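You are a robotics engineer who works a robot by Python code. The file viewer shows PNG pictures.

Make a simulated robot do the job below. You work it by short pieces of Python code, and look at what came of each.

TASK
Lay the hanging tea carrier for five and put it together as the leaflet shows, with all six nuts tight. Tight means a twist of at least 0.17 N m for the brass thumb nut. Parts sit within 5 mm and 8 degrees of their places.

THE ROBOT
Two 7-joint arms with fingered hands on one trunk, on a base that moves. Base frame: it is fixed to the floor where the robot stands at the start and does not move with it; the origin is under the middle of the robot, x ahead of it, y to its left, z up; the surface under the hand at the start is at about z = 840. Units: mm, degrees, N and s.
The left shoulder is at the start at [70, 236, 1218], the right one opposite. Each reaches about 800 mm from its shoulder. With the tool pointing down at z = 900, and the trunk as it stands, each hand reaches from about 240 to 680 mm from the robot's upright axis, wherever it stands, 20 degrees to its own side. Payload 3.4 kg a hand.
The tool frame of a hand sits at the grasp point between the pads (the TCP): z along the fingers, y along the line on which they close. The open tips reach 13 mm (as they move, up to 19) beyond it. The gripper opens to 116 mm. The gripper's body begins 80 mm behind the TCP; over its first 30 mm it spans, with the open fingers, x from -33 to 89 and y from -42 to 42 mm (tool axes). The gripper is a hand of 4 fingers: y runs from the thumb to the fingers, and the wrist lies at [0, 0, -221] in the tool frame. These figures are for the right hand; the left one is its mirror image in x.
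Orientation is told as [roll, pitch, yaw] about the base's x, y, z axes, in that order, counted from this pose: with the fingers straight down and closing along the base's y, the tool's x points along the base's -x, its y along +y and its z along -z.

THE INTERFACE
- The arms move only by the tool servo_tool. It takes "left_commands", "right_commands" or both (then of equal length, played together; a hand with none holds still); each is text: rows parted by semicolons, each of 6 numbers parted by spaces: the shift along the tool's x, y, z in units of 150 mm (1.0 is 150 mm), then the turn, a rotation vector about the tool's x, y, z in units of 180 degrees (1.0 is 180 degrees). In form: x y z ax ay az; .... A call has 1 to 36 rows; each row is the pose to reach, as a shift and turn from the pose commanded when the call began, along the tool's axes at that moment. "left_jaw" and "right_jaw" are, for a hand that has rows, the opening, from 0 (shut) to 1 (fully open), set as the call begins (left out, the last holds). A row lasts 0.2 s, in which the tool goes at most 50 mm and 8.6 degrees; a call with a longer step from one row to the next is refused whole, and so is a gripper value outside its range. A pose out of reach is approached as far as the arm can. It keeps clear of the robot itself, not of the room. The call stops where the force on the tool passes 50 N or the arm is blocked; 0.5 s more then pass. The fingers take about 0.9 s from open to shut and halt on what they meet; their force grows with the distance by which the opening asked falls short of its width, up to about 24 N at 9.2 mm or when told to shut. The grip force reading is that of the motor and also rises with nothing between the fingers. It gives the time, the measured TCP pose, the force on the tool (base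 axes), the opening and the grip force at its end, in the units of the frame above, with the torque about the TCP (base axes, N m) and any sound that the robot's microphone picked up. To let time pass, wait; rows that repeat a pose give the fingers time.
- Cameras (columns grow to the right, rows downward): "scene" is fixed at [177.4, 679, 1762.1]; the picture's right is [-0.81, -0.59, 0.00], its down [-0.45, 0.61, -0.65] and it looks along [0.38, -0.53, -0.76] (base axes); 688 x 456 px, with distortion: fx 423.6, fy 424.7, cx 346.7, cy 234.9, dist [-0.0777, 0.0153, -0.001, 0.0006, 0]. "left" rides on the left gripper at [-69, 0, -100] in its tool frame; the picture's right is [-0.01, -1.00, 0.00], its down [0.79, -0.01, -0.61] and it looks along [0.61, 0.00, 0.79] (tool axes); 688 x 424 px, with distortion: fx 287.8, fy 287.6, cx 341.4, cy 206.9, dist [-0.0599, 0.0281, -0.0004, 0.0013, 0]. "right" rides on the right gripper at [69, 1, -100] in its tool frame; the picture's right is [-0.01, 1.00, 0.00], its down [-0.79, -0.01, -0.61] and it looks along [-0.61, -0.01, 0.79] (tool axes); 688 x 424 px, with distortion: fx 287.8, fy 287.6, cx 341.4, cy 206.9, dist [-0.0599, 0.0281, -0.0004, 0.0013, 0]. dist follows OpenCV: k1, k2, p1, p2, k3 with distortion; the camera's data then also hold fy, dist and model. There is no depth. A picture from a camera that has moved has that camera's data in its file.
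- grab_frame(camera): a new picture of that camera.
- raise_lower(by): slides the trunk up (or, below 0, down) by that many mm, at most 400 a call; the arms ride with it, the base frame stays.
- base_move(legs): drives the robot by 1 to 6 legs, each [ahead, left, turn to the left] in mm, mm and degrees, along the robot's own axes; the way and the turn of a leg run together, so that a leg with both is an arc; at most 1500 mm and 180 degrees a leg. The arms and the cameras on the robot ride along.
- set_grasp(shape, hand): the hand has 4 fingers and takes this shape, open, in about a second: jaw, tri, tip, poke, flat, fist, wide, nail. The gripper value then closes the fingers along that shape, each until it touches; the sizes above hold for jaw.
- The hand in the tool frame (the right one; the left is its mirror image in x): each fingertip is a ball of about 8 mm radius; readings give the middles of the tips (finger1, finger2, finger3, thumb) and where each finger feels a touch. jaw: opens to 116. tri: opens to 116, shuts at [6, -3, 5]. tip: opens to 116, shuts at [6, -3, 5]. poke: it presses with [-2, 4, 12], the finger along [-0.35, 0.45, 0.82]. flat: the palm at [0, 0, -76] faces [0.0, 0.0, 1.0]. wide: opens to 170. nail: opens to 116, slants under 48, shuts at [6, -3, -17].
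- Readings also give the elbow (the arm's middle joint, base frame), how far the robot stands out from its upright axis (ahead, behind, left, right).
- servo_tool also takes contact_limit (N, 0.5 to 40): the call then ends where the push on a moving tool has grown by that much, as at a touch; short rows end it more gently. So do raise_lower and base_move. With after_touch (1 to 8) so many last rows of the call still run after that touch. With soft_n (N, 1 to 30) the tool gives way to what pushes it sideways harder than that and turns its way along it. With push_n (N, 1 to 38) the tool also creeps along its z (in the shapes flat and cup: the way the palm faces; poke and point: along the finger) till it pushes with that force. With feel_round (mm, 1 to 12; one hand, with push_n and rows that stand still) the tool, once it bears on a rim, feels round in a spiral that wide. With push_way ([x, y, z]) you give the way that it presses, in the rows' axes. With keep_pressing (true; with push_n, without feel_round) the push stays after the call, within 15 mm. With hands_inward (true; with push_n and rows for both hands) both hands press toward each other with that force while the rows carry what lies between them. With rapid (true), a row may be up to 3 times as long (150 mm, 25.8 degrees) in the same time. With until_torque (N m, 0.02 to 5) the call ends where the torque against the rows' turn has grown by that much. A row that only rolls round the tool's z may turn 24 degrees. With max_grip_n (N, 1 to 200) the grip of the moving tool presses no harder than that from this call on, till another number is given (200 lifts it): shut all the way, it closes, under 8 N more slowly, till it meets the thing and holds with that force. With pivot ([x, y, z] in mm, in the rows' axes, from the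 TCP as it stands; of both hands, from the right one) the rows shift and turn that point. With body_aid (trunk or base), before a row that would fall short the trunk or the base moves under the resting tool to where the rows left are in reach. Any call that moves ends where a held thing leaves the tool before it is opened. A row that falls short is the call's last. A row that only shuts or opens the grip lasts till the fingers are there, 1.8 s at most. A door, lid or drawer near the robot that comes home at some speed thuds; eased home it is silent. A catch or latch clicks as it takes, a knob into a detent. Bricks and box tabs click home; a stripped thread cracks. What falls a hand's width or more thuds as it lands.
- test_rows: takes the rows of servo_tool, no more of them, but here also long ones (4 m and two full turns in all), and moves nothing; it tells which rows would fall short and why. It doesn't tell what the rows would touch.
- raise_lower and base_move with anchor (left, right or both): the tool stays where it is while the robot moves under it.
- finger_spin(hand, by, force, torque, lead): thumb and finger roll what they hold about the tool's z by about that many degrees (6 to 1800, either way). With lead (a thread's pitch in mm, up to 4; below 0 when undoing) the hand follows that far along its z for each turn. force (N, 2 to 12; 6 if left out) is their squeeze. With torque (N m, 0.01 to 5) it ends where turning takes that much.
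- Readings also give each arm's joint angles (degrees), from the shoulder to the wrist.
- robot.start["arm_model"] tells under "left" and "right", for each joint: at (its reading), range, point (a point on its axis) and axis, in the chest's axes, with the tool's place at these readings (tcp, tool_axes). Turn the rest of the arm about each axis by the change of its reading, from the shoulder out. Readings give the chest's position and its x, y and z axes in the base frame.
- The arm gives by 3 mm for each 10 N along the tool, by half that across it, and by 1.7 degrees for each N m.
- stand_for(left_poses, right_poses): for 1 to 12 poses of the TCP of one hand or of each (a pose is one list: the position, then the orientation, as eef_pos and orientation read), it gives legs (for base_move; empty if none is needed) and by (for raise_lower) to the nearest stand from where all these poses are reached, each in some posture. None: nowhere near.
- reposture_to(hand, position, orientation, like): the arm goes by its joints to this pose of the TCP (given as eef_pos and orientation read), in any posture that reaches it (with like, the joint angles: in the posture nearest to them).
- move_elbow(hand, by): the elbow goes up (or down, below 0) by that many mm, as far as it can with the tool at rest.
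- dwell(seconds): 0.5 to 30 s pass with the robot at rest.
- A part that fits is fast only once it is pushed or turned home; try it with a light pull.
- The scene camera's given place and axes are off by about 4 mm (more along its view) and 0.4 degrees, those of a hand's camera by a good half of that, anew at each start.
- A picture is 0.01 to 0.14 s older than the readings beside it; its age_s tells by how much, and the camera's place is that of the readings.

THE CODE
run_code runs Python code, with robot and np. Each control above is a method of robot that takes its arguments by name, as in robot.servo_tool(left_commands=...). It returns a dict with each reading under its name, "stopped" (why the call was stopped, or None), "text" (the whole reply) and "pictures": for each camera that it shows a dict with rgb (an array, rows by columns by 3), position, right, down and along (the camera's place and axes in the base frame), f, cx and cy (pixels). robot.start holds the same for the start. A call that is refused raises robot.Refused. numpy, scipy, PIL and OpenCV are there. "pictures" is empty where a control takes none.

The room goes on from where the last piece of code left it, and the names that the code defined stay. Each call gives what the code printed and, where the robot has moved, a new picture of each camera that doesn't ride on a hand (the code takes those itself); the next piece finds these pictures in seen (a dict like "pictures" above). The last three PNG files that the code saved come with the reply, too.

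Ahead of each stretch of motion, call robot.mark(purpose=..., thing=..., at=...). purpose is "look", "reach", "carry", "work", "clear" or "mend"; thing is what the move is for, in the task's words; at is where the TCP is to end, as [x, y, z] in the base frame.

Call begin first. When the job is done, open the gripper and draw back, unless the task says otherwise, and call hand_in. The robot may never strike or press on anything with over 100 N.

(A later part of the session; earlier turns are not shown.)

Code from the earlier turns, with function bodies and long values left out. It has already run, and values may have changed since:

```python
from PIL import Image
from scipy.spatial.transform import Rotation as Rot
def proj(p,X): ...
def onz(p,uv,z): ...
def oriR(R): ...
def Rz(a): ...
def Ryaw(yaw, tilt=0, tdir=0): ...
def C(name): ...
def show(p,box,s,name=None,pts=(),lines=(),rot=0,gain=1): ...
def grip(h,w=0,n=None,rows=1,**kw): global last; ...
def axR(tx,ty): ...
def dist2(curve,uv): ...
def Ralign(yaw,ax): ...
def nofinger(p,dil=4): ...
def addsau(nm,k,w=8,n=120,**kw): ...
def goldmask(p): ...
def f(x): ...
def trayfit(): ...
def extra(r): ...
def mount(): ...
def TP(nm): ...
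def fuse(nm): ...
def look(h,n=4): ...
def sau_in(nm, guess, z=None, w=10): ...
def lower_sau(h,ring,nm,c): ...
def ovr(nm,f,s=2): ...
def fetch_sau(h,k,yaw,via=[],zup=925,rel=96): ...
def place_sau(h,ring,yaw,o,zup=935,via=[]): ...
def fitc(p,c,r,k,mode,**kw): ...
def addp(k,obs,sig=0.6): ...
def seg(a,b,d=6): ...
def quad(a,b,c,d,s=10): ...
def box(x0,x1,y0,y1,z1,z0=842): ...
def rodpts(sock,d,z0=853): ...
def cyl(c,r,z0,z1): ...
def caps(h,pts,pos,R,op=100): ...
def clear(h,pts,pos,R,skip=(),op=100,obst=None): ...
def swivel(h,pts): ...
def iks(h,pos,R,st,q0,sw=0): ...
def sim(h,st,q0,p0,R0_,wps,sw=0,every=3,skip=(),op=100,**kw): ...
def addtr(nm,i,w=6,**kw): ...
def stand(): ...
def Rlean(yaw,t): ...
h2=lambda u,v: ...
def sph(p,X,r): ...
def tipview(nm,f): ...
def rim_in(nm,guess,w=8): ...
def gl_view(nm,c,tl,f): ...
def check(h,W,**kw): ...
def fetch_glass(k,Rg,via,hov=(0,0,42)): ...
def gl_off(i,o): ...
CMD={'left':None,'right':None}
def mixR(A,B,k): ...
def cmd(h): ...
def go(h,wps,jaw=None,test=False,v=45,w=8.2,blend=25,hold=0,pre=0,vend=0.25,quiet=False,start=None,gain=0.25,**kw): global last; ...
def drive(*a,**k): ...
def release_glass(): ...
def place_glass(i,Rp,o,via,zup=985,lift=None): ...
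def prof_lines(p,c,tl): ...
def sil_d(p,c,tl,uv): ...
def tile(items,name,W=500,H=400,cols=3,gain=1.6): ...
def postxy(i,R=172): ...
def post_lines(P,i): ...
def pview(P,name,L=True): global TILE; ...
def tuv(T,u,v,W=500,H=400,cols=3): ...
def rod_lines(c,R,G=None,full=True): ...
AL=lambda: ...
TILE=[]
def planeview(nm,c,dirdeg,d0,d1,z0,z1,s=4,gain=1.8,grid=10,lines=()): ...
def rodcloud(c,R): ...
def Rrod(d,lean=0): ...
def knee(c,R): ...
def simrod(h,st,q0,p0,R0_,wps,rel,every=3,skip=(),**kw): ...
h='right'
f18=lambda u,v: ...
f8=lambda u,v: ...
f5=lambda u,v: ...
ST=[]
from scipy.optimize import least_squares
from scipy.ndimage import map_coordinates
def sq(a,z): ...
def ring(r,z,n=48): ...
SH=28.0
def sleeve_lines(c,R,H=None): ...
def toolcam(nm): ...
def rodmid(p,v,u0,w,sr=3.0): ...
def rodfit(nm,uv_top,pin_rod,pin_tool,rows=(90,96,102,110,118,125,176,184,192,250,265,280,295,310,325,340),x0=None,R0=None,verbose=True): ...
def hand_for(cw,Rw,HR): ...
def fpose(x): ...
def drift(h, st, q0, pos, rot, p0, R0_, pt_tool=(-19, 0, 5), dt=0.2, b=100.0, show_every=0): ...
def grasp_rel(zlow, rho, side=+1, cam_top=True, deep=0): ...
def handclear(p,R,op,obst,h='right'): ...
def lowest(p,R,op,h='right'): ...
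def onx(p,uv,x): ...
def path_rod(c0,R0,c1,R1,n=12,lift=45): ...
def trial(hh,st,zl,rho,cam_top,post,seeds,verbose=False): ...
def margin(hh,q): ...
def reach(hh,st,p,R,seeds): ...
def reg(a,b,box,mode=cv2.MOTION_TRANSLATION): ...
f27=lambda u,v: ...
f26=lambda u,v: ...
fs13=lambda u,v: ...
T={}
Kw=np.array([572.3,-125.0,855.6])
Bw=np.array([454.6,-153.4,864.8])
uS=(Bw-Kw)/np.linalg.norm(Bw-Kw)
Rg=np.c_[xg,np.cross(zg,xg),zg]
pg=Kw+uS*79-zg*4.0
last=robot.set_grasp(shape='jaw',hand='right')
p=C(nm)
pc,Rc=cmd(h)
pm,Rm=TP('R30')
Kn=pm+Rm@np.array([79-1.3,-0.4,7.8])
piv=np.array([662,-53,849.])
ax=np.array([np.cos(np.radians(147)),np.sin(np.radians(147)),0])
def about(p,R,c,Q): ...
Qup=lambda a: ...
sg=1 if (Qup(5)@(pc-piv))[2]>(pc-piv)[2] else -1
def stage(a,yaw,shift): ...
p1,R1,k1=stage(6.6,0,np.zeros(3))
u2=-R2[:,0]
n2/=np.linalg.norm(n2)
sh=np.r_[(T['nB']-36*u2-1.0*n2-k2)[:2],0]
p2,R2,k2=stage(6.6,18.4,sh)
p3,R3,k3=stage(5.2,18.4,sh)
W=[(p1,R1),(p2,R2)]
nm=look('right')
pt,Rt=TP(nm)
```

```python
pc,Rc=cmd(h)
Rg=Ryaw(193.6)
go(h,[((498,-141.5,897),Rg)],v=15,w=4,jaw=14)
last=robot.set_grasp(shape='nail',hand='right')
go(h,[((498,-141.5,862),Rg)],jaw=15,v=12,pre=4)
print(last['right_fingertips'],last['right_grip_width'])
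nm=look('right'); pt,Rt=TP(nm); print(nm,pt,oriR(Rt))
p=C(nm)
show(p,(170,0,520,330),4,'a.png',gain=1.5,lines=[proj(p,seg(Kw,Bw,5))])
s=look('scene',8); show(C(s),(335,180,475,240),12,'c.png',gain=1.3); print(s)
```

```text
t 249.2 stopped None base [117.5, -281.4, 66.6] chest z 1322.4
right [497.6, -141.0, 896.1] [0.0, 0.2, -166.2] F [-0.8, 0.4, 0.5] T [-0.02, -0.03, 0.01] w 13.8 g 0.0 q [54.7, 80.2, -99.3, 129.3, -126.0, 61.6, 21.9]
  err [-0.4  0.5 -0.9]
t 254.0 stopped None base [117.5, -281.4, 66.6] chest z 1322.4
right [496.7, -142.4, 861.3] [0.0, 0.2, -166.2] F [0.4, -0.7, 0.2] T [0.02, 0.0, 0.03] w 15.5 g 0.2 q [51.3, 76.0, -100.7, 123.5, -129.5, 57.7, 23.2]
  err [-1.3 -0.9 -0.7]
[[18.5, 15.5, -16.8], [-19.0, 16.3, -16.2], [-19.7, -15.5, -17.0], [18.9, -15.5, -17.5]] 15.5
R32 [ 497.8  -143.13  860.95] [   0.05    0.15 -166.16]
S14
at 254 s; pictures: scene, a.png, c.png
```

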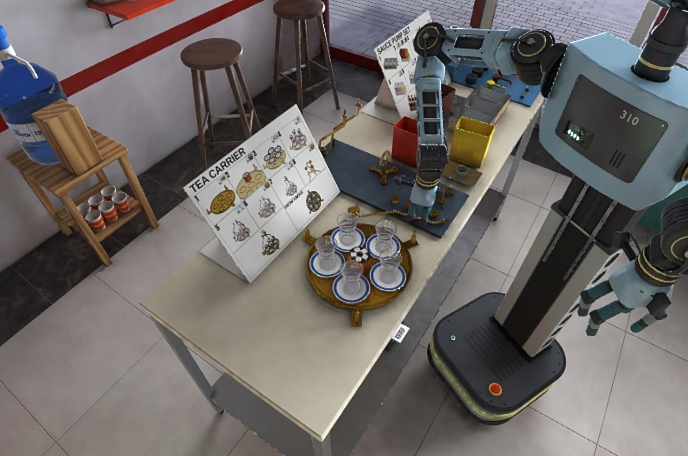

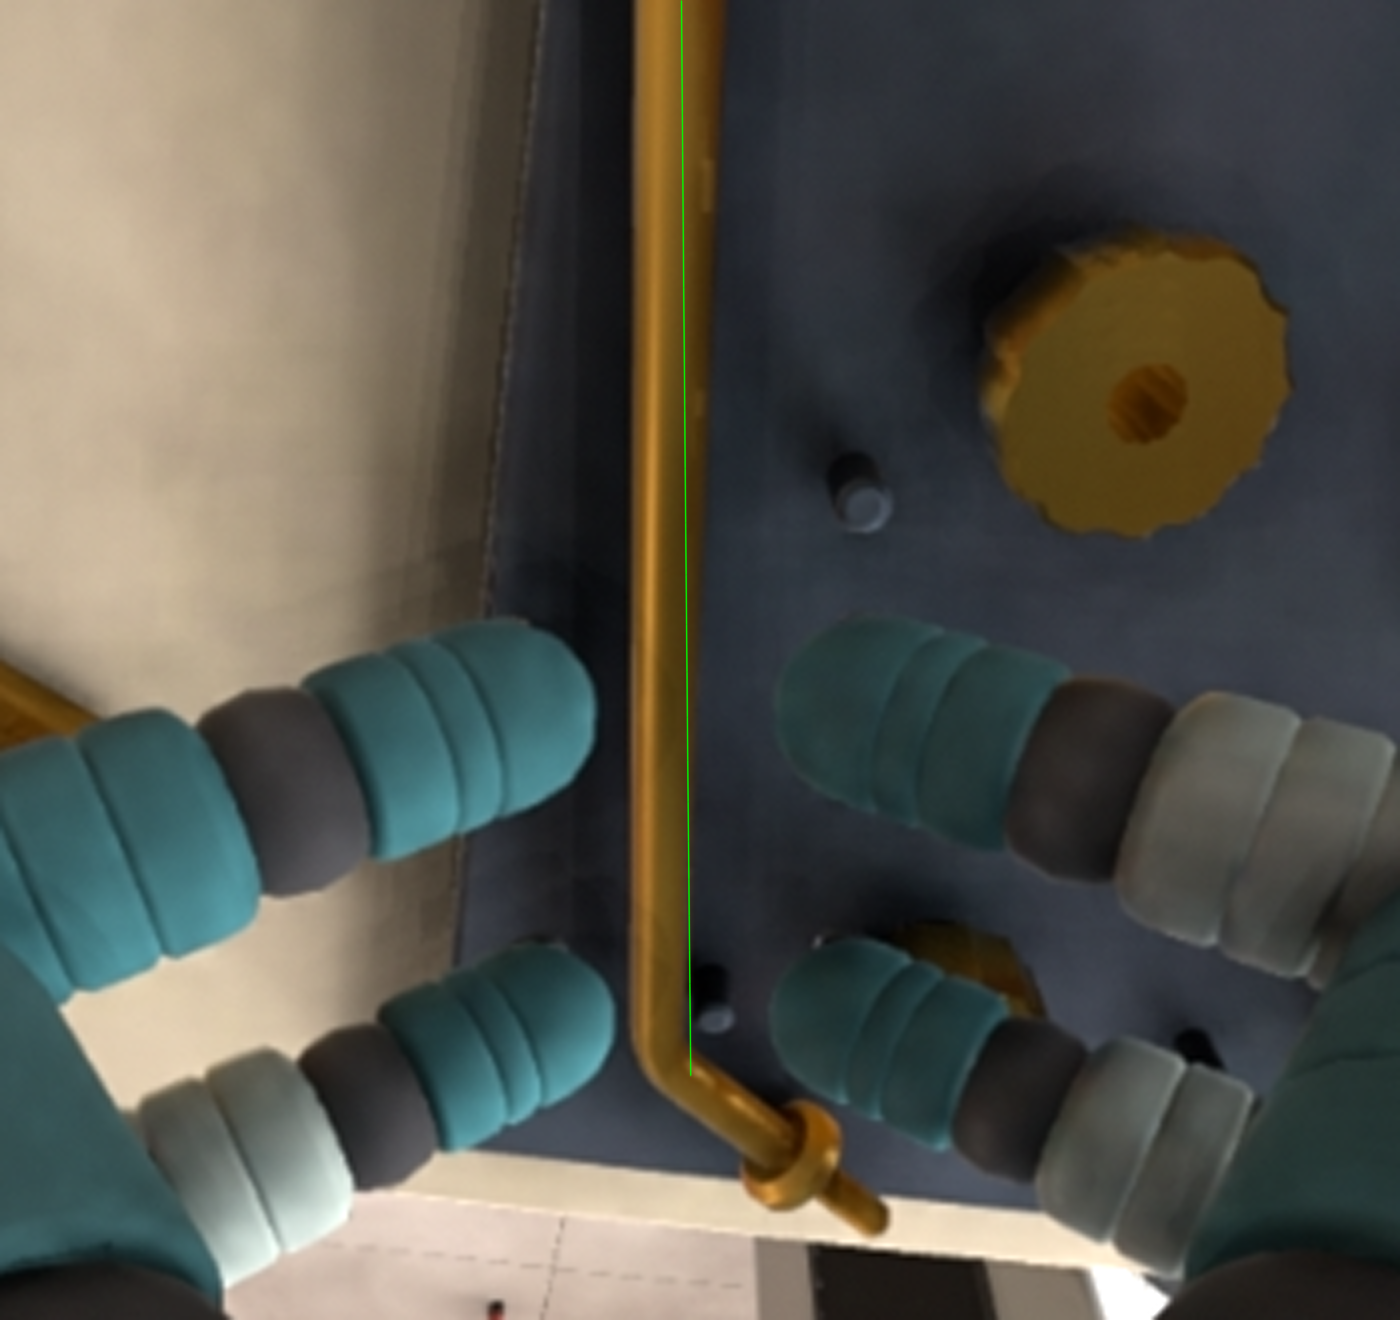

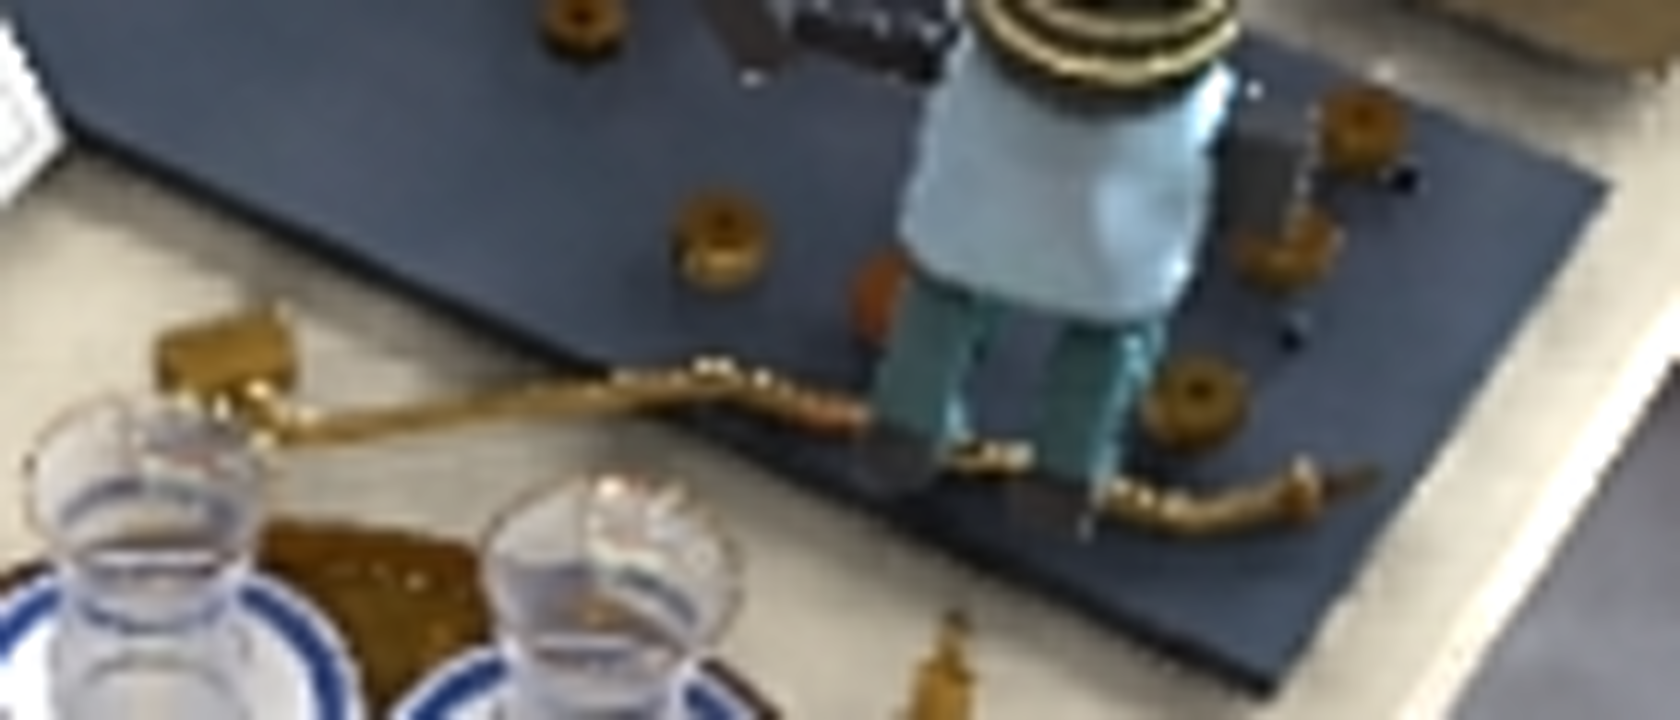

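```python
p=C('R32')
A=onz(p,np.array([170+679/4-.5,20/4-.5]),856); B=onz(p,np.array([170+662/4-.5,1000/4-.5]),855.5); print(A,B)
uS=(B-A)*[1,1,0]; uS/=np.linalg.norm(uS); yawS=np.degrees(np.arctan2(uS[1],uS[0]))%360; print(yawS)
tc=A+uS*((np.array([497.0,-141,856])-A)@uS); print(tc)
Rg=Ryaw(yawS)
go(h,[((tc[0],tc[1],846.0),Rg)],v=8,start=TP('R32'))
go(h,[((tc[0],tc[1],840.0),Rg)],v=2,contact_limit=3,hold=2)
print(last['right_fingertips'],last.get('right_touch'),last.get('right_mean force'))
nm=look('right'); pt,Rt=TP(nm); print(nm,pt,oriR(Rt))
show(C(nm),(170,0,520,330),4,'a.png',gain=1.6)
```

```text
[ 561.13 -127.49  856.  ] [ 457.75 -148.89  855.5 ]
191.6979962312129
[ 496.95 -140.78  856.  ]
t 255.3 stopped None base [117.5, -281.4, 66.6] chest z 1322.4
right [496.5, -139.8, 844.7] [0.3, -0.1, -168.3] F [0.2, 0.0, -0.3] T [0.03, 0.03, 0.03] w 15.5 g 0.0 q [49.8, 73.6, -100.9, 120.4, -130.4, 56.3, 25.7]
  err [-0.45  0.98 -1.3 ]
t 256.9 stopped stopped in row 5 (right hand): the force on the tool changed by as much as was asked; the commanded pose now lies on the row's line, as far along as the tool got base [117.5, -281.4, 66.6] chest z 1322.4
right [496.8, -140.3, 842.3] [0.2, 0.0, -168.3] F [0.5, -0.4, 2.1] T [0.01, -0.02, 0.0] w 15.9 g 0.1 q [49.4, 73.1, -100.9, 119.7, -130.7, 55.8, 25.7]
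  err [-0.11  0.37 -0.04]
[[18.6, 15.4, -17.9], [-19.0, 15.6, -18.1], [-18.8, -16.3, -18.7], [18.4, -15.1, -18.0]] [None, None, None, [19.4, -13.0, -9.4]] None
R33 [ 497.37 -140.87  841.75] [   0.17   -0.03 -168.31]
at 257 s; pictures: scene, a.png
```

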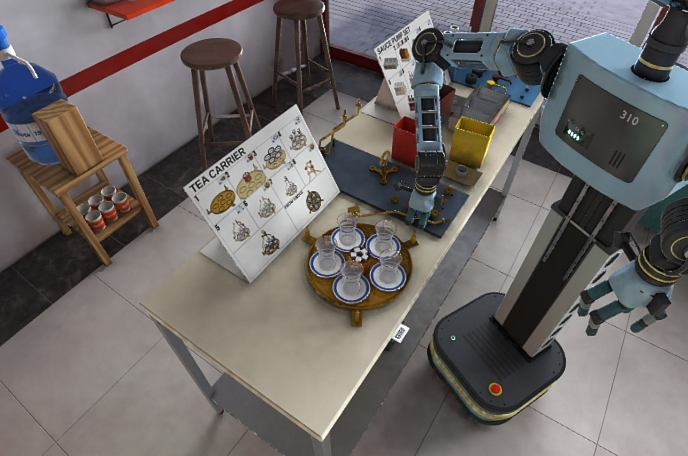

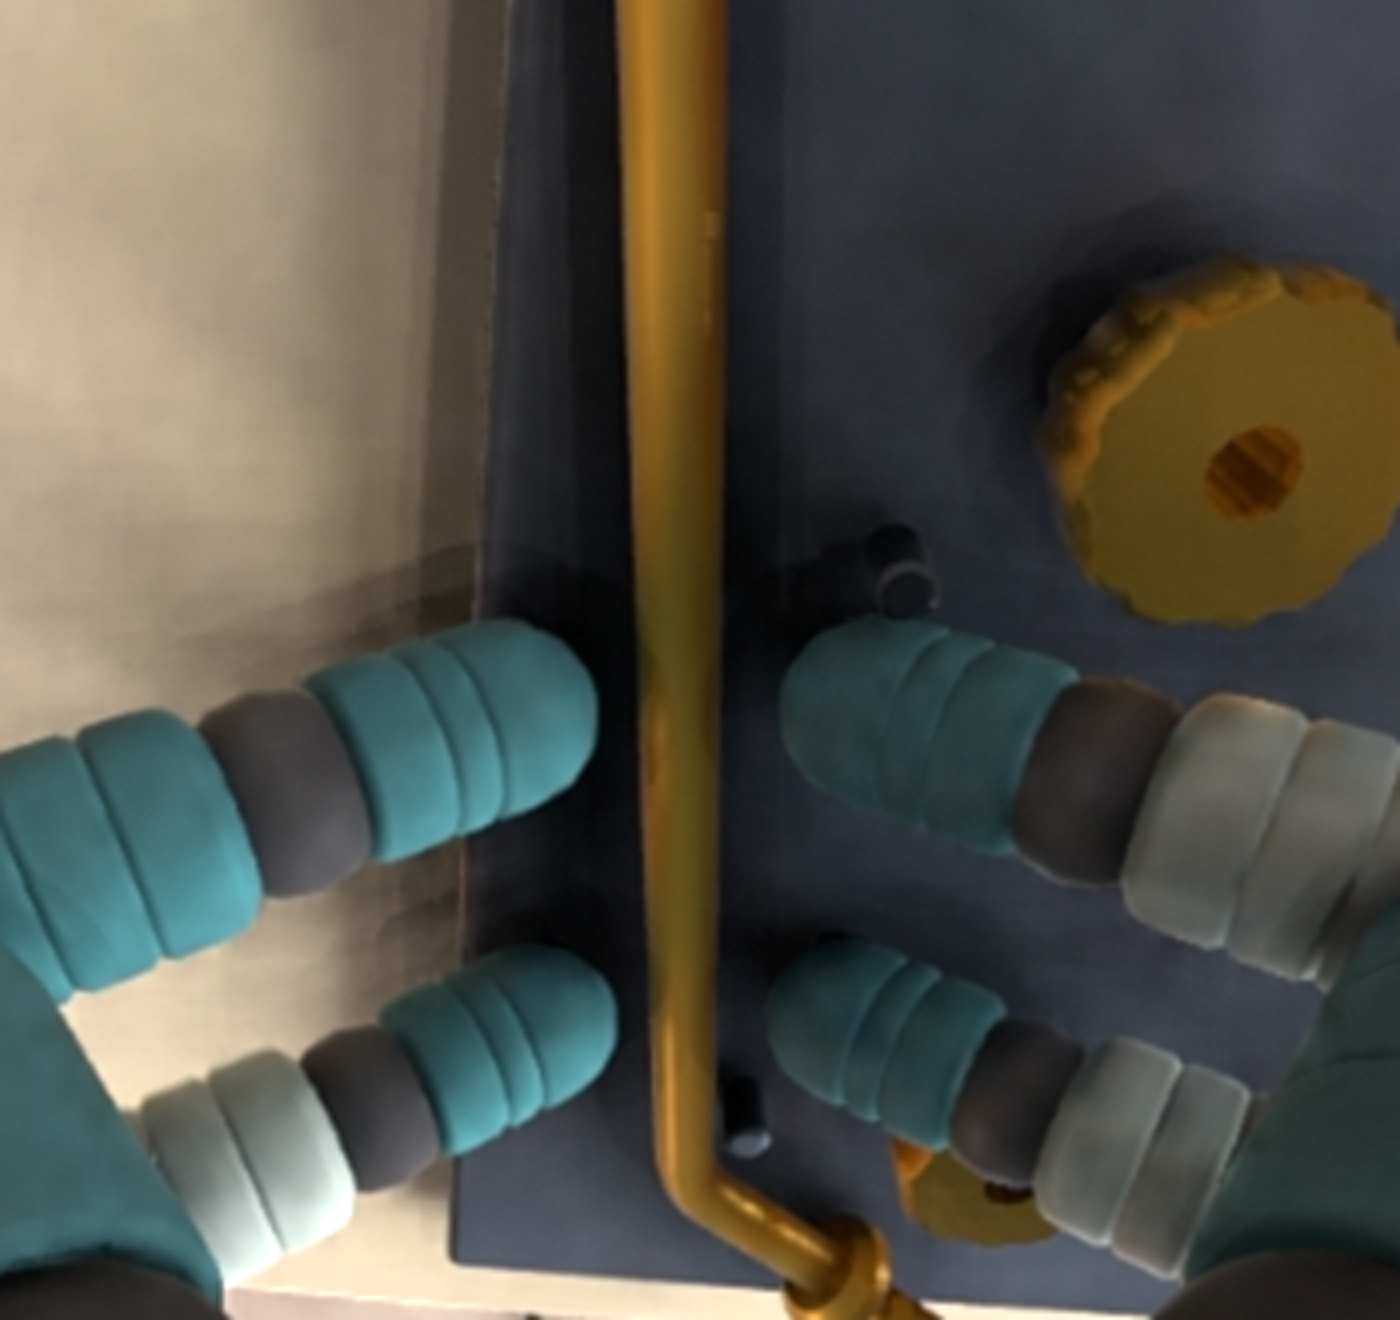

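```python
grip(h,0,n=6,rows=3,push_n=3)
CMD[h]=None
nm=look('right'); pt,Rt=TP(nm); print(nm,pt,oriR(Rt))
show(C(nm),(170,0,520,345),4,'a.png',gain=1.6)
```

```text
t 258.3 stopped None base [117.5, -281.4, 66.6] chest z 1322.4
right [496.7, -140.1, 841.8] [0.2, 0.0, -168.3] F [-0.4, 1.0, 3.7] T [-0.04, -0.01, 0.03] w 2.8 g 6.0 q [49.3, 73.0, -100.9, 119.6, -130.7, 55.7, 25.7]
  tips [[19.8, 9.0, -18.4], [-18.5, 9.1, -17.1], [-19.3, -9.0, -17.6], [19.8, -8.5, -18.2]] {'right_touch': [[18.0, 3.1, -15.7], [-18.8, 3.7, -16.4], [-18.6, -3.5, -16.2], [19.3, -3.0, -16.3]]}
R34 [ 497.25 -140.65  841.23] [   0.17   -0.01 -168.3 ]
at 258 s; pictures: scene, a.png
```

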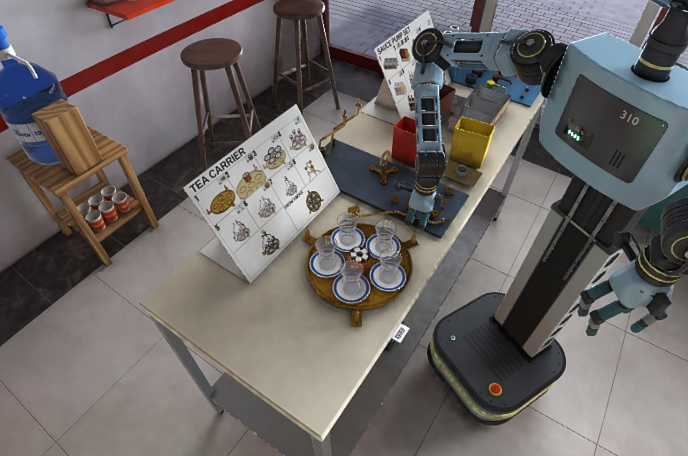

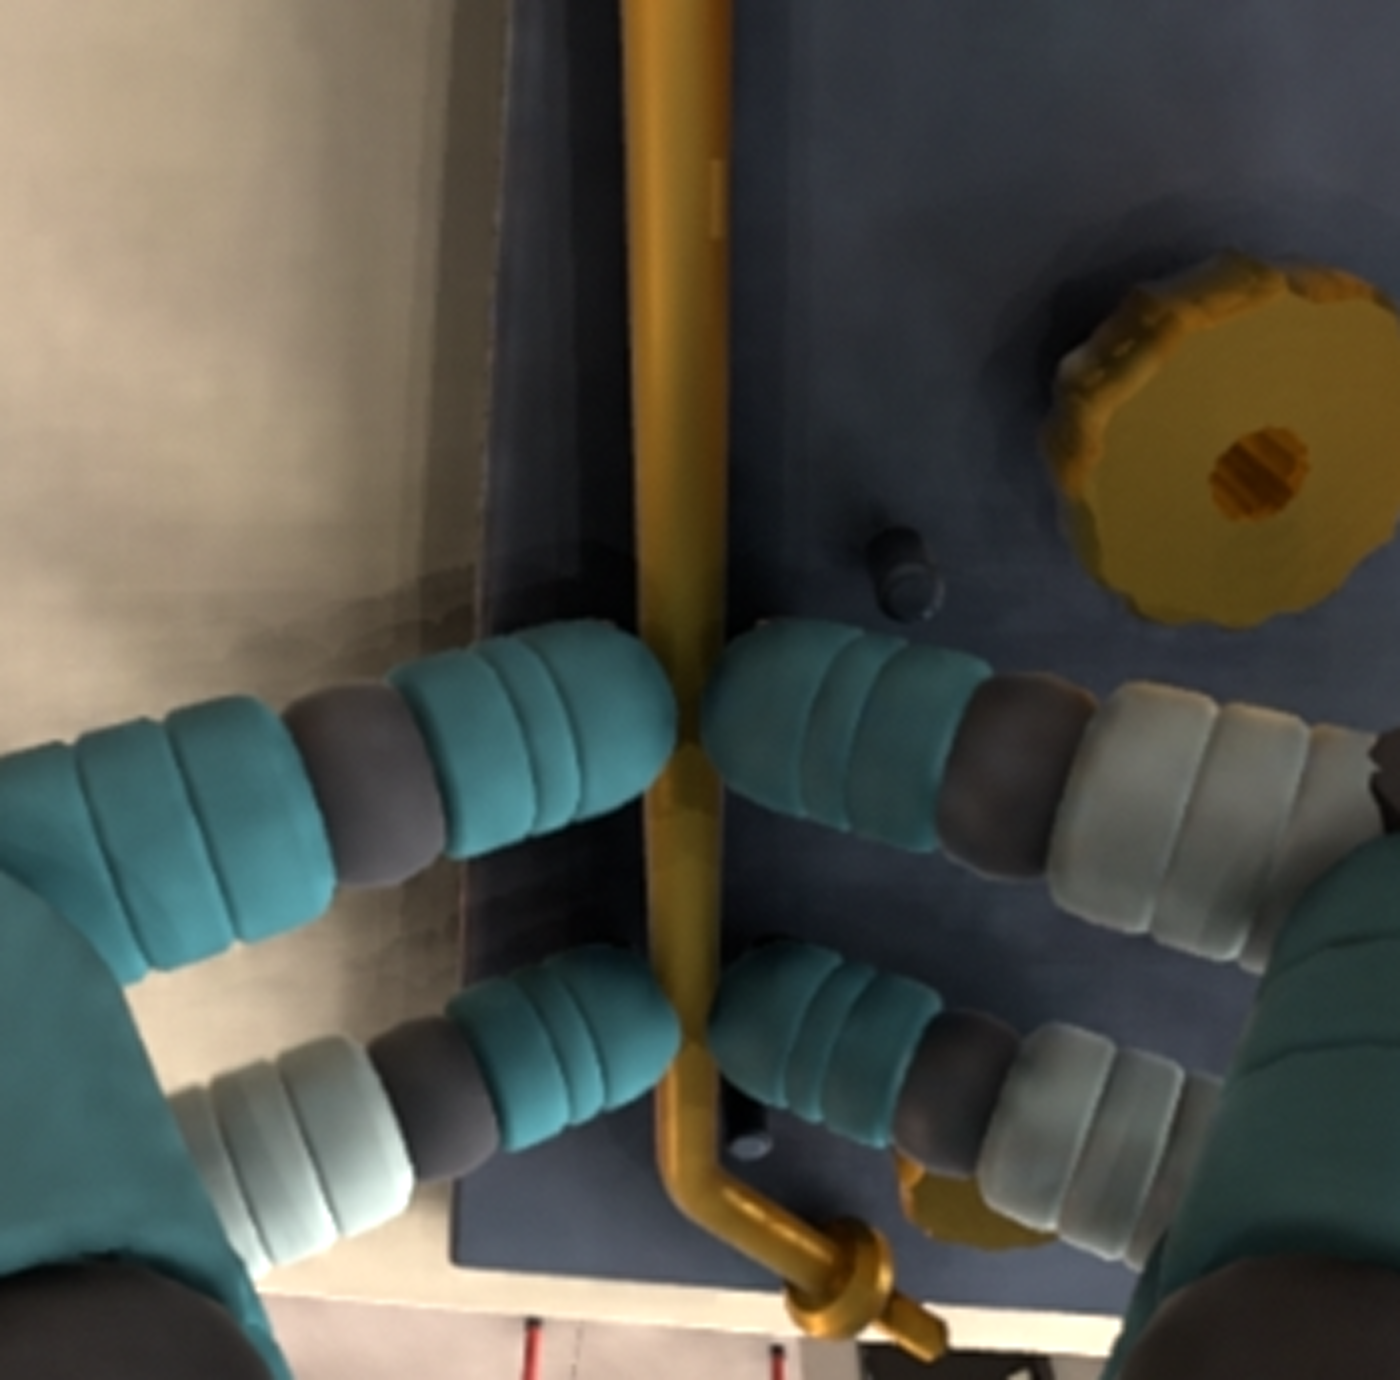

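```python
grip(h,0,n=11,rows=2)
pc,Rc=cmd(h); pm,Rm=TP('R34')
Kn=pm+Rm@np.array([77.5,0,-15.2]); print('knee now',Kn,'cmd',pc)
p1,R1,k1=stage(6.4,0,np.zeros(3))
_,R2,k2=stage(6.4,20,np.zeros(3)); u2=-R2[:,0]; n2=np.cross([0,0,1],u2); n2/=np.linalg.norm(n2)
sh=np.r_[(T['nB']-34*u2-0.5*n2-k2)[:2],0]; print('shift',sh)
p2,R2,k2=stage(6.4,20,sh); p3,R3,k3=stage(5.2,20,sh)
print(p1,p2,p3,oriR(R3),'knee',k3,'axis over nut',k2+34*u2,k3-34*R3[:,0])
go(h,[(p1,R1)],v=5,w=2,hold=1,gain=0)
print(last['right_fingertips'],last.get('right_touch'),last['right_grip_width'])
nm=look('right'); pt,Rt=TP(nm); print(nm,pt,oriR(Rt))
Image.fromarray(np.hstack([show(C(k),(270,0,470,350),4,None,gain=1.5) for k in ('R34',nm)])).save('a.png')
```

```text
t 258.7 stopped None base [117.5, -281.4, 66.6] chest z 1322.4
right [497.3, -141.3, 840.9] [0.2, 0.0, -168.3] F [0.4, 0.4, 3.2] T [0.02, 0.04, 0.0] w 3.4 g 11.1 q [49.2, 73.0, -100.9, 119.5, -130.8, 55.7, 25.7]
  tips [[19.0, 7.8, -19.3], [-18.5, 9.1, -17.1], [-19.3, -9.0, -17.6], [19.2, -7.8, -19.0]] {'right_touch': [[18.0, 3.2, -16.0], [-19.6, 4.6, -17.5], [-19.3, -3.1, -16.3], [19.5, -3.1, -15.7]]}
knee now [ 573.13 -124.89  856.41] cmd [ 497.3 -141.3  840.9]
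shift [-29.26  -1.71   0.  ]
[ 497.36 -141.2   859.2 ] [ 508.2  -193.91  859.2 ] [ 508.16 -194.08  855.78] [   3.9    -3.66 -148.42] knee [ 574.07 -151.58  866.23] axis over nut [ 545.26 -168.92  871.15] [ 545.16 -169.35  868.4 ]
t 260.7 stopped None base [117.5, -281.4, 66.6] chest z 1322.4
right [496.7, -139.8, 856.1] [4.1, -4.4, -168.5] F [0.6, -0.6, -1.1] T [-0.01, -0.04, 0.02] w 1.3 g 11.3 q [52.1, 73.3, -98.9, 118.4, -119.0, 60.1, 18.2]
  err [-0.66  1.4  -3.1 ]
[[19.9, 7.4, -19.1], [-19.1, 7.3, -18.9], [-19.2, -7.1, -19.3], [19.0, -7.2, -19.7]] [[14.1, 3.2, -11.8], [-20.0, 2.6, -10.8], [-18.3, -2.7, -10.0], [14.0, -2.9, -11.0]] 1.3
R35 [ 497.61 -140.47  856.62] [   4.18   -4.41 -168.49]
at 261 s; pictures: scene, a.png
```

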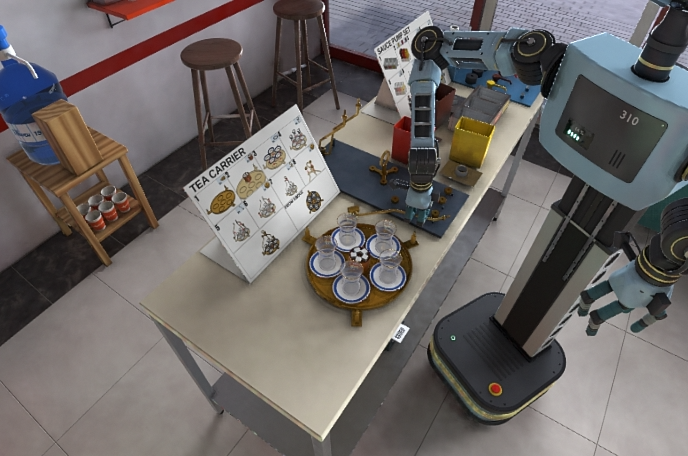

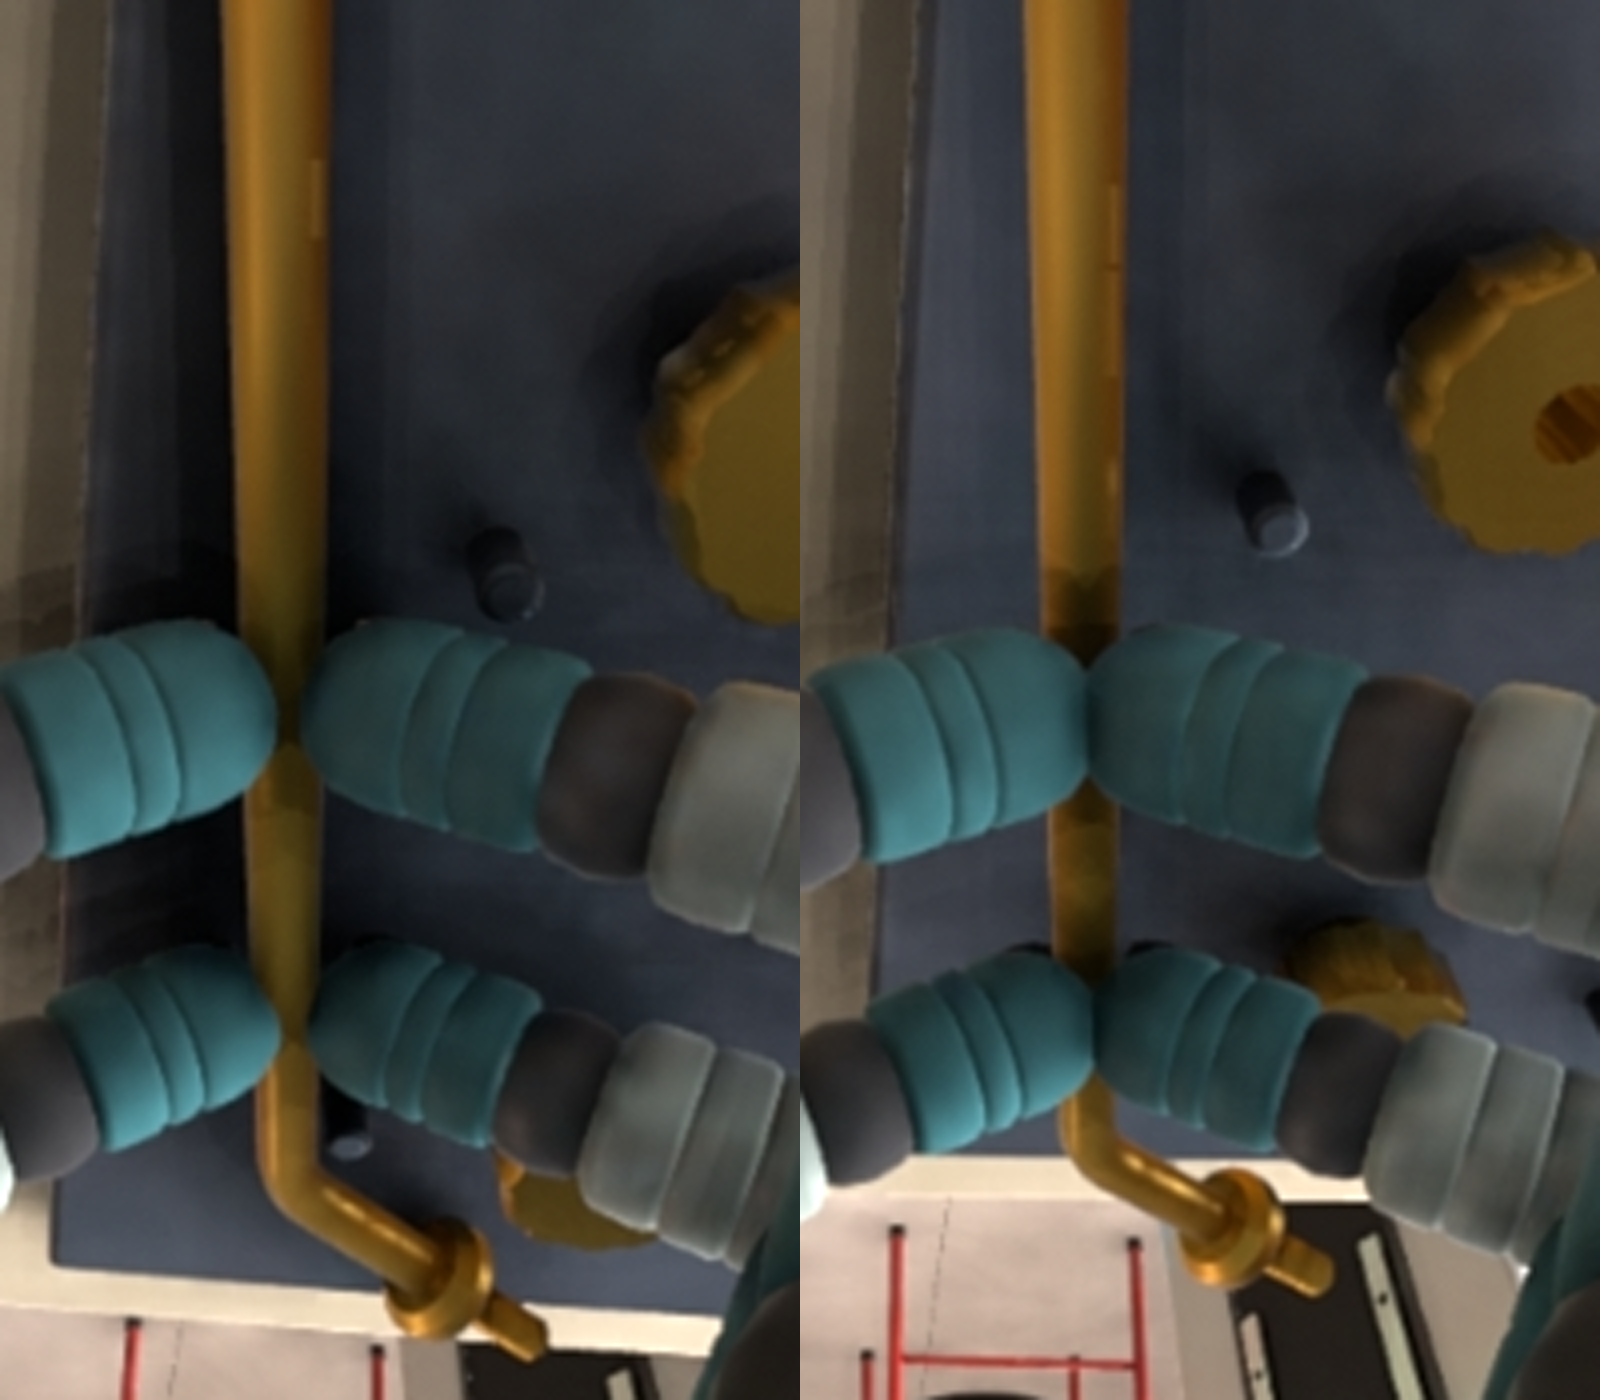

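```python
def brass(p):
    im=p['flt'].astype(np.float32); return (im[...,0]-im[...,2])/(im.sum(2)+60)
def band(p,X,Tn,rad=3.5,sr=3.0,along=2.5):
    # offset (px) of a brass bar of radius rad from the projection of X with direction Tn; returns image point, normal, quality
    S=p.setdefault('_s',None)
    if S is None: S=p['_s']=brass(p)
    u=proj(p,X); t=proj(p,X+Tn)-u; t/=np.linalg.norm(t); n=np.array([-t[1],t[0]])
    if not(6<u[0]<S.shape[1]-6 and 6<u[1]<S.shape[0]-6): return None
    w=rad*np.linalg.norm(proj(p,X+(lambda v:v/np.linalg.norm(v))(np.cross(Tn,X-p['position'])))-u)
    o=np.arange(-w-sr-2.5,w+sr+2.5,0.05); a=np.linspace(-along,along,5)
    U=u+o[:,None,None]*n+a[None,:,None]*t; s=map_coordinates(S,[U[...,1],U[...,0]],order=1).mean(1)
    f=lambda x:np.interp(x,o,s); k=min(1,w/2); g=lambda e:(f(e+.5*k)+f(e+1.2*k)-f(e-.5)-f(e-1.2))/2; g2=lambda e:(f(e-.5*k)+f(e-1.2*k)-f(e+.5)-f(e+1.2))/2
    c=np.arange(-sr,sr,0.05); A,B=g(c-w),g2(c+w); i=np.argmax(A+B)
    return u+c[i]*n,n,min(A[i],B[i])
PROF=np.array([29,19,45.5,126.5,217,244,267.])   # stub d,z ; knee d,z ; bend z ; collar z ; tip z
def prof(P): return np.array([(10,0,15),(27,0,15),(P[0],0,P[1]),(P[2],0,P[3]),(130,0,P[4]),(130,0,P[6])],float)
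SAMP=[(2,f) for f in np.linspace(.15,.9,7)]+[(3,f) for f in np.linspace(.08,.92,9)]+[(4,.18),(4,.3),(4,.78),(4,.88)]
def samp(K,i,f): return K[i]+(K[i+1]-K[i])*f,(K[i+1]-K[i])/np.linalg.norm(K[i+1]-K[i])
def collect(p,c,R,K,qmin=0.035,sr=3,mask=None):
    out=[]
    for i,f in SAMP:
        X,t=samp(K,i,f); r=band(p,c+R@X,R@t,3.0 if (i==4 and f>.6) else 3.5,sr)
        if r is not None and r[2]>qmin: out.append((i,f,r[0],r[1]))
    return out
def bres(p,c,R,K,obs): return np.array([(proj(p,c+R@samp(K,i,f)[0])-u)@n for i,f,u,n in obs])
def pose6(x,c0,R0): return c0+x[:3],Rot.from_rotvec(x[3:6]).as_matrix()@R0
# start pose of the lying arm (state 1)
K=prof(PROF); A=np.array([(0,0,14),K[3],K[4],(130,0,244)],float); B=np.array([(674,-56.4,854.3),Kw,Bw,T['collar']])
Rk=Rot.align_vectors(B-B.mean(0),A-A.mean(0))[0].as_matrix(); ck=B.mean(0)-Rk@A.mean(0); print(ck,Rk,(ck+A@Rk.T-B).round(1))
CAMS={k:C(k) for k in ('R26','R27','R28','R29','S13','R8','R5','R18','R19')}
ims=[]
TILE.clear()
tile([(k,X,25,[ck+l@Rk.T for l in (ring(11,0),ring(11,SH),K,ring(8.5,242)+[130,0,0],ring(8.5,246)+[130,0,0],ring(3,267)+[130,0,0])]) for k,X in (('R26',ck+Rk@[8,0,14]),('S13',ck+Rk@[8,0,14]),('R29',ck+Rk@[130,0,240]),('R28',ck+Rk@[130,0,240]),('S13',ck+Rk@[130,0,240]),('R27',ck+Rk@K[3]))],'a.png'); T1=list(TILE)
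```

```text
[681.21 -45.01 855.19] [[-0.82 -0.11 -0.56]
 [ 0.54  0.15 -0.83]
 [ 0.18 -0.98 -0.06]] [[-0.6 -0.2  0. ]
 [ 0.9 -0.  -0.1]
 [-1.4 -0.7  0.1]
 [ 1.1  0.9  0. ]]
at 261 s; pictures: a.png
```

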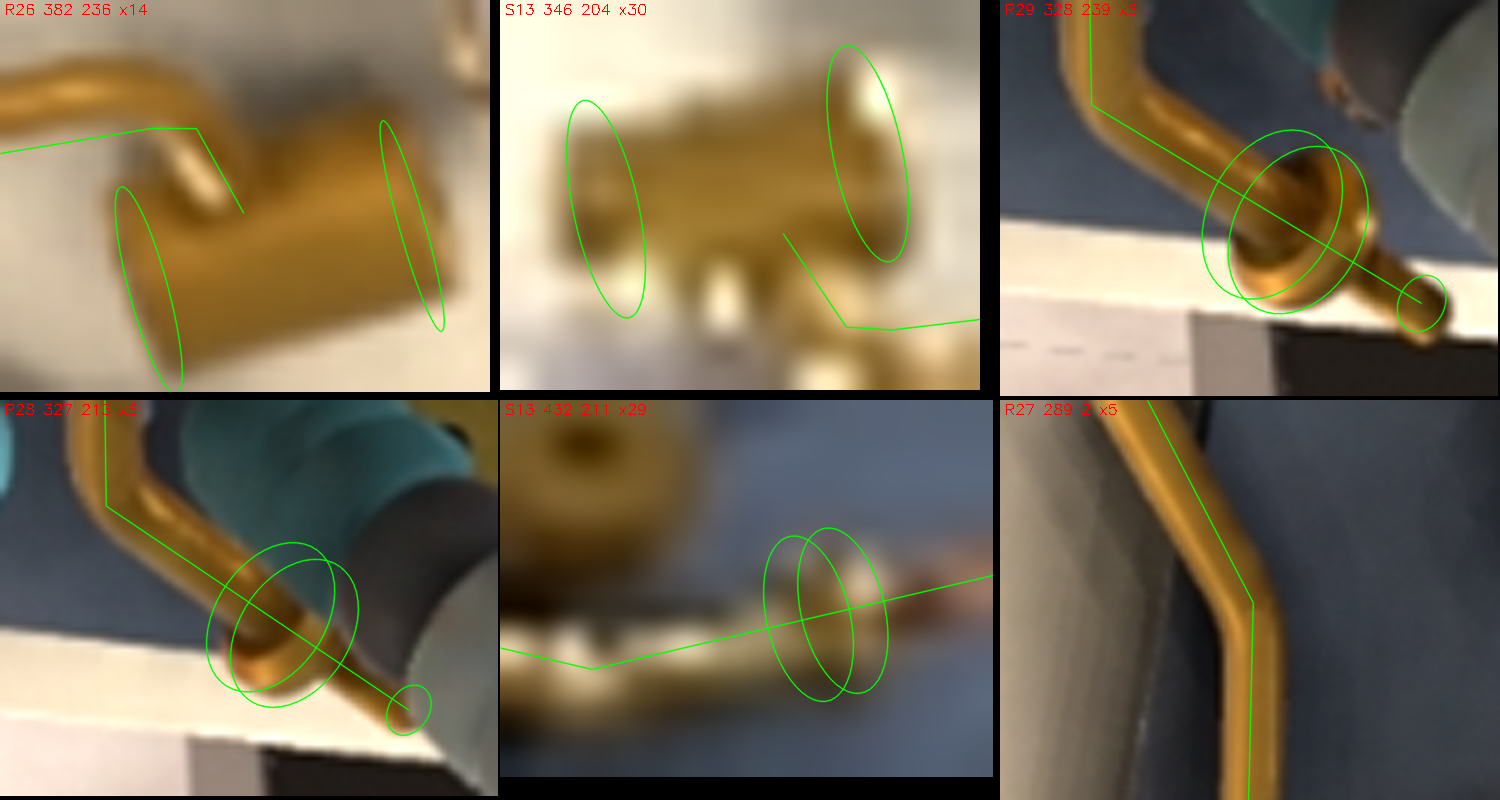

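```python
PROF=np.array([30.5,19,46.5,126.5,217,245,267.])
states={'ly':(ck,Rk,['R26','R27','R28','R29','S13'])}
for i in range(3):
    Rr=Rrod(182.2,2); states['s%d'%(i+1)]=(ST[i]-Rr@[0,0,SH],Rr,['R8','R5','R18']+(['R19'] if i==2 else []))
pts_obs=[('ly',*tuv(T1,147,283),'top'),('ly',*tuv(T1,425,205),'bot'),('ly',*tuv(T1,592,192),'bot'),('ly',*tuv(T1,885,162),'top'),('ly',*tuv(T1,1424,313),'tip'),('ly',*tuv(T1,1309,224),'col'),('ly',*tuv(T1,283,632),'col')]
for i,(a,b) in enumerate((((410,218),(935,420)),((930,197),(567,352)),((1465,185),(172,275)))):
    pts_obs+=[('s%d'%(i+1),'R18',f18(*a)[1],'top'),('s%d'%(i+1),'R8',f8(*b)[1],'top')]
for i,(tp_,cl_) in enumerate((((587,218),(596,303)),((945,208),(933,295)),(None,(1261,288)))):
    if tp_: pts_obs.append(('s%d'%(i+1),'R5',f5(*tp_)[1],'tip'))
    pts_obs.append(('s%d'%(i+1),'R5',f5(*cl_)[1],'col'))
keys=list(states); cams=sorted({c for s in states.values() for c in s[2]})
def unpack(x):
    P=PROF+x[:7]; sh=SH+x[7]; S={k:pose6(x[8+6*i:14+6*i],*states[k][:2]) for i,k in enumerate(keys)}; o=8+6*len(keys)
    Cm={}
    for i,k in enumerate(cams): p=dict(CAMS[k]); p['position']=p['position']+x[o+3*i:o+3*i+3]; Cm[k]=p
    return P,sh,S,Cm
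x=np.zeros(8+6*len(keys)+3*len(cams))
for it in range(3):
    P,sh,S,Cm=unpack(x); OBSB={(k,c):collect(Cm[c],*S[k],prof(P),sr=3 if it==0 else 1.5,qmin=0.04) for k in keys for c in states[k][2]}
    def res(x):
        P,sh,S,Cm=unpack(x); K=prof(P); r=[]
        for (k,c),o in OBSB.items():
            if o: r+=list(bres(Cm[c],*S[k],K,o))
        for k,c,uv,w in pts_obs:
            X={'top':(0,0,sh),'bot':(0,0,0),'tip':(130,0,P[6]),'col':(130,0,P[5])}[w]; r+=list(1.2*(proj(Cm[c],S[k][0]+S[k][1]@X)-uv))
        o=8+6*len(keys); r+=list(x[o:]*0.5)+[x[1]*2,x[7]*0.3]
        for k in keys[1:]: r+=[0.5*(S[k][0][2]-852.5), 0.5*np.degrees(S[k][1][2,1])]
        return np.array(r)
    r=least_squares(res,x,loss='soft_l1',f_scale=0.4,x_scale=np.r_[np.ones(8),np.tile([1,1,1,.01,.01,.01],len(keys)),np.ones(3*len(cams))]); x=r.x
    P,sh,S,Cm=unpack(x); print(P.round(1),round(sh,1),np.median(abs(r.fun)).round(2),len(r.fun))
for k in keys: c,R=S[k]; print(k,c.round(1),'dir',round(np.degrees(np.arctan2(R[1,0],R[0,0]))%360,1),'lean',round(np.degrees(-R[2,0]),2),'side',round(np.degrees(R[2,1]),2))
print({k:(Cm[k]['position']-CAMS[k]['position']).round(1) for k in cams}); print({k:len(v) for k,v in OBSB.items()})
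```

```text
[ 30.7  19.   46.2 127.1 218.4 246.1 267.4] 29.1 0.18 259
[ 30.7  19.   46.3 127.2 218.  245.7 267. ] 29.2 0.16 257
[ 30.7  19.   46.2 127.2 218.  245.7 267. ] 29.2 0.16 254
ly [681.8 -45.7 851.9] dir 146.0 lean -4.16 side -57.14
s1 [ 909.6 -136.1  852. ] dir 182.6 lean 1.65 side 0.28
s2 [ 912.6 -206.   852.2] dir 182.7 lean 1.79 side 0.09
s3 [ 915.4 -276.6  852.5] dir 182.0 lean 1.88 side -0.13
{'R18': array([ 0.4, -0.3,  0.1]), 'R19': array([-0. ,  0.8,  0. ]), 'R26': array([-0.6, -1.2,  0.1]), 'R27': array([0.5, 0.3, 0.3]), 'R28': array([-0. ,  0.2, -0.3]), 'R29': array([ 0.1,  1.2, -0.8]), 'R5': array([-0.1, -1. , -0.1]), 'R8': array([-0.2,  0.3,  1.6]), 'S13': array([-0. , -0.6,  0.5])}
{('ly', 'R26'): 18, ('ly', 'R27'): 13, ('ly', 'R28'): 10, ('ly', 'R29'): 12, ('ly', 'S13'): 19, ('s1', 'R8'): 5, ('s1', 'R5'): 16, ('s1', 'R18'): 9, ('s2', 'R8'): 11, ('s2', 'R5'): 13, ('s2', 'R18'): 6, ('s3', 'R8'): 7, ('s3', 'R5'): 17, ('s3', 'R18'): 15, ('s3', 'R19'): 12}
at 261 s; pictures: none, as the robot has not moved
```

```python
PROF=P.copy(); SH=float(sh); RK=prof(PROF); STAND={i:S['s%d'%i] for i in (1,2)}
RD=np.vstack([seg(RK[i],RK[i+1],0.25) for i in range(2,5)]); RDENSE=np.vstack([seg(RK[i],RK[i+1],1) for i in range(4)])
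def rod_model(c,R): return [np.array(c)+l@R.T for l in (ring(11,0),ring(11,SH),RK,ring(7.5,PROF[5]-2)+[130,0,0],ring(7.5,PROF[5]+2)+[130,0,0],ring(3,PROF[6])+[130,0,0])]
US=(RK[4]-RK[3])/np.linalg.norm(RK[4]-RK[3]); NIN=np.array([US[2],0,-US[0]])
def held(s,rho,side=1,cam_top=False,zrod=-12.9,y=0):
    # arm's pose in the tool frame: TCP over the point s mm up the slant
    z=np.cos(np.radians(rho))*np.array([0,side,0])+np.sin(np.radians(rho))*NIN; x=US if cam_top else -US; Rr=np.c_[x,np.cross(z,x),z]
    R=Rr.T; return np.array([0,y,zrod])-R@(RK[3]+US*s),R
def inhand(nm,H0,scene=None,pts=(),spts=(),zrod=-12.9,verbose=True,wz=3):
    pt,Rt=TP(nm); p=toolcam(nm); ps=None
    if scene:
        ps=dict(C(scene)); ps['position']=Rt.T@(ps['position']-pt)
        for k in ('right','down','along'): ps[k]=Rt.T@ps[k]
    cen=np.array([0,0,zrod]); 
    def pose(x): Q=Rot.from_rotvec(x[3:6]).as_matrix(); return cen+x[:3]+Q@(H0[0]-cen),Q@H0[1]
    x=np.zeros(9); PT={'top':(0,0,SH),'bot':(0,0,0),'mid':(0,0,SH/2),'tip':(130,0,PROF[6]),'col':(130,0,PROF[5])}
    o1=[];o2=[]
    def cam2(x): q=dict(ps); q['position']=ps['position']+x[6:9]; return q
    def res(x):
        c,R=pose(x); r=[]
        if o1: r+=list(bres(p,c,R,RK,o1))
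        if o2: r+=list(bres(cam2(x),c,R,RK,o2))
        for w,uv in pts: r+=list(1.5*(proj(p,c+R@PT[w])-uv))
        for w,uv in spts: r+=list(1.5*(proj(cam2(x),c+R@PT[w])-uv))
        a,b=c+R@RK[3],c+R@RK[4]
        for xx in (-19,19): r.append(wz*0.4*(a+(b-a)*(xx-a[0])/(b[0]-a[0]))[2]-wz*0.4*zrod)
        return np.r_[r,x[6:9]*0.4,x[:3]*0.02,x[3:6]*0.5]
    sc=np.r_[1,1,1,.01,.01,.01,1,1,1]
    if pts: x=least_squares(res,x,x_scale=sc).x
    for it in range(3):
        c,R=pose(x); o1=collect(p,c,R,RK,sr=4 if it==0 else 2,qmin=0.05)
        o1=[o for o in o1 if abs(abs((c+R@samp(RK,o[0],o[1])[0])[0])-19)>9 or o[0]!=3]
        if ps: o2=collect(cam2(x),c,R,RK,sr=2.5 if it==0 else 1.2,qmin=0.04)
        r=least_squares(res,x,loss='soft_l1',f_scale=0.4,x_scale=sc); x=r.x
    c,R=pose(x); u=R@US; zt=R.T@[0,0,1]
    if verbose: print(len(o1),len(o2),'med',np.median(abs(r.fun)).round(2),'sleeve in tool',c.round(1),'rho',round(np.degrees(np.arctan2(zt@NIN,abs(zt[1]))),1),'axis',u.round(3),'s',round(-(c+R@RK[3])[0]/u[0],1),'scene off',x[6:9].round(1))
    if verbose: Rw=Rt@R; print('  world: sleeve bottom',(pt+Rt@c).round(1),'z_rod',Rw[:,2].round(3),'dir',round(np.degrees(np.arctan2(Rw[1,0],Rw[0,0]))%360,1))
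    return c,R
s=look('scene',8); print(s)
uvc=np.array([270+(1233-800)/4-.5,1229/4-.5]); uvt=np.array([270+(1320-800)/4-.5,1277/4-.5])
H0=held(77.5,8)
HA=inhand('R35',H0,None,[('col',uvc),('tip',uvt)])
HR=inhand('R35',HA,s,[('col',uvc),('tip',uvt)])
pt,Rt=TP('R35'); L=rod_model(pt+Rt@HR[0],Rt@HR[1])
show(C('R35'),(270,0,470,350),4,'a.png',gain=1.5,lines=[proj(C('R35'),l) for l in L]); show(C(s),(335,180,475,240),12,'c.png',gain=1.3,lines=[proj(C(s),l) for l in L])
```

```text
S15
6 0 med 0.04 sleeve in tool [201.2 -51.8 -18.8] rho -7.3 axis [-1. -0. -0.] s 76.2 scene off [0. 0. 0.]
  world: sleeve bottom [684.8 -48.2 856. ] z_rod [-0.59 -0.81  0.02] dir 143.8
6 12 med 0.21 sleeve in tool [201.5 -51.9 -17.6] rho -8.8 axis [-1.   -0.   -0.02] s 76.5 scene off [-0.1  1.4 -0.9]
  world: sleeve bottom [685.  -48.2 854.8] z_rod [-0.59 -0.81  0.01] dir 143.8
at 261 s; pictures: a.png, c.png
```

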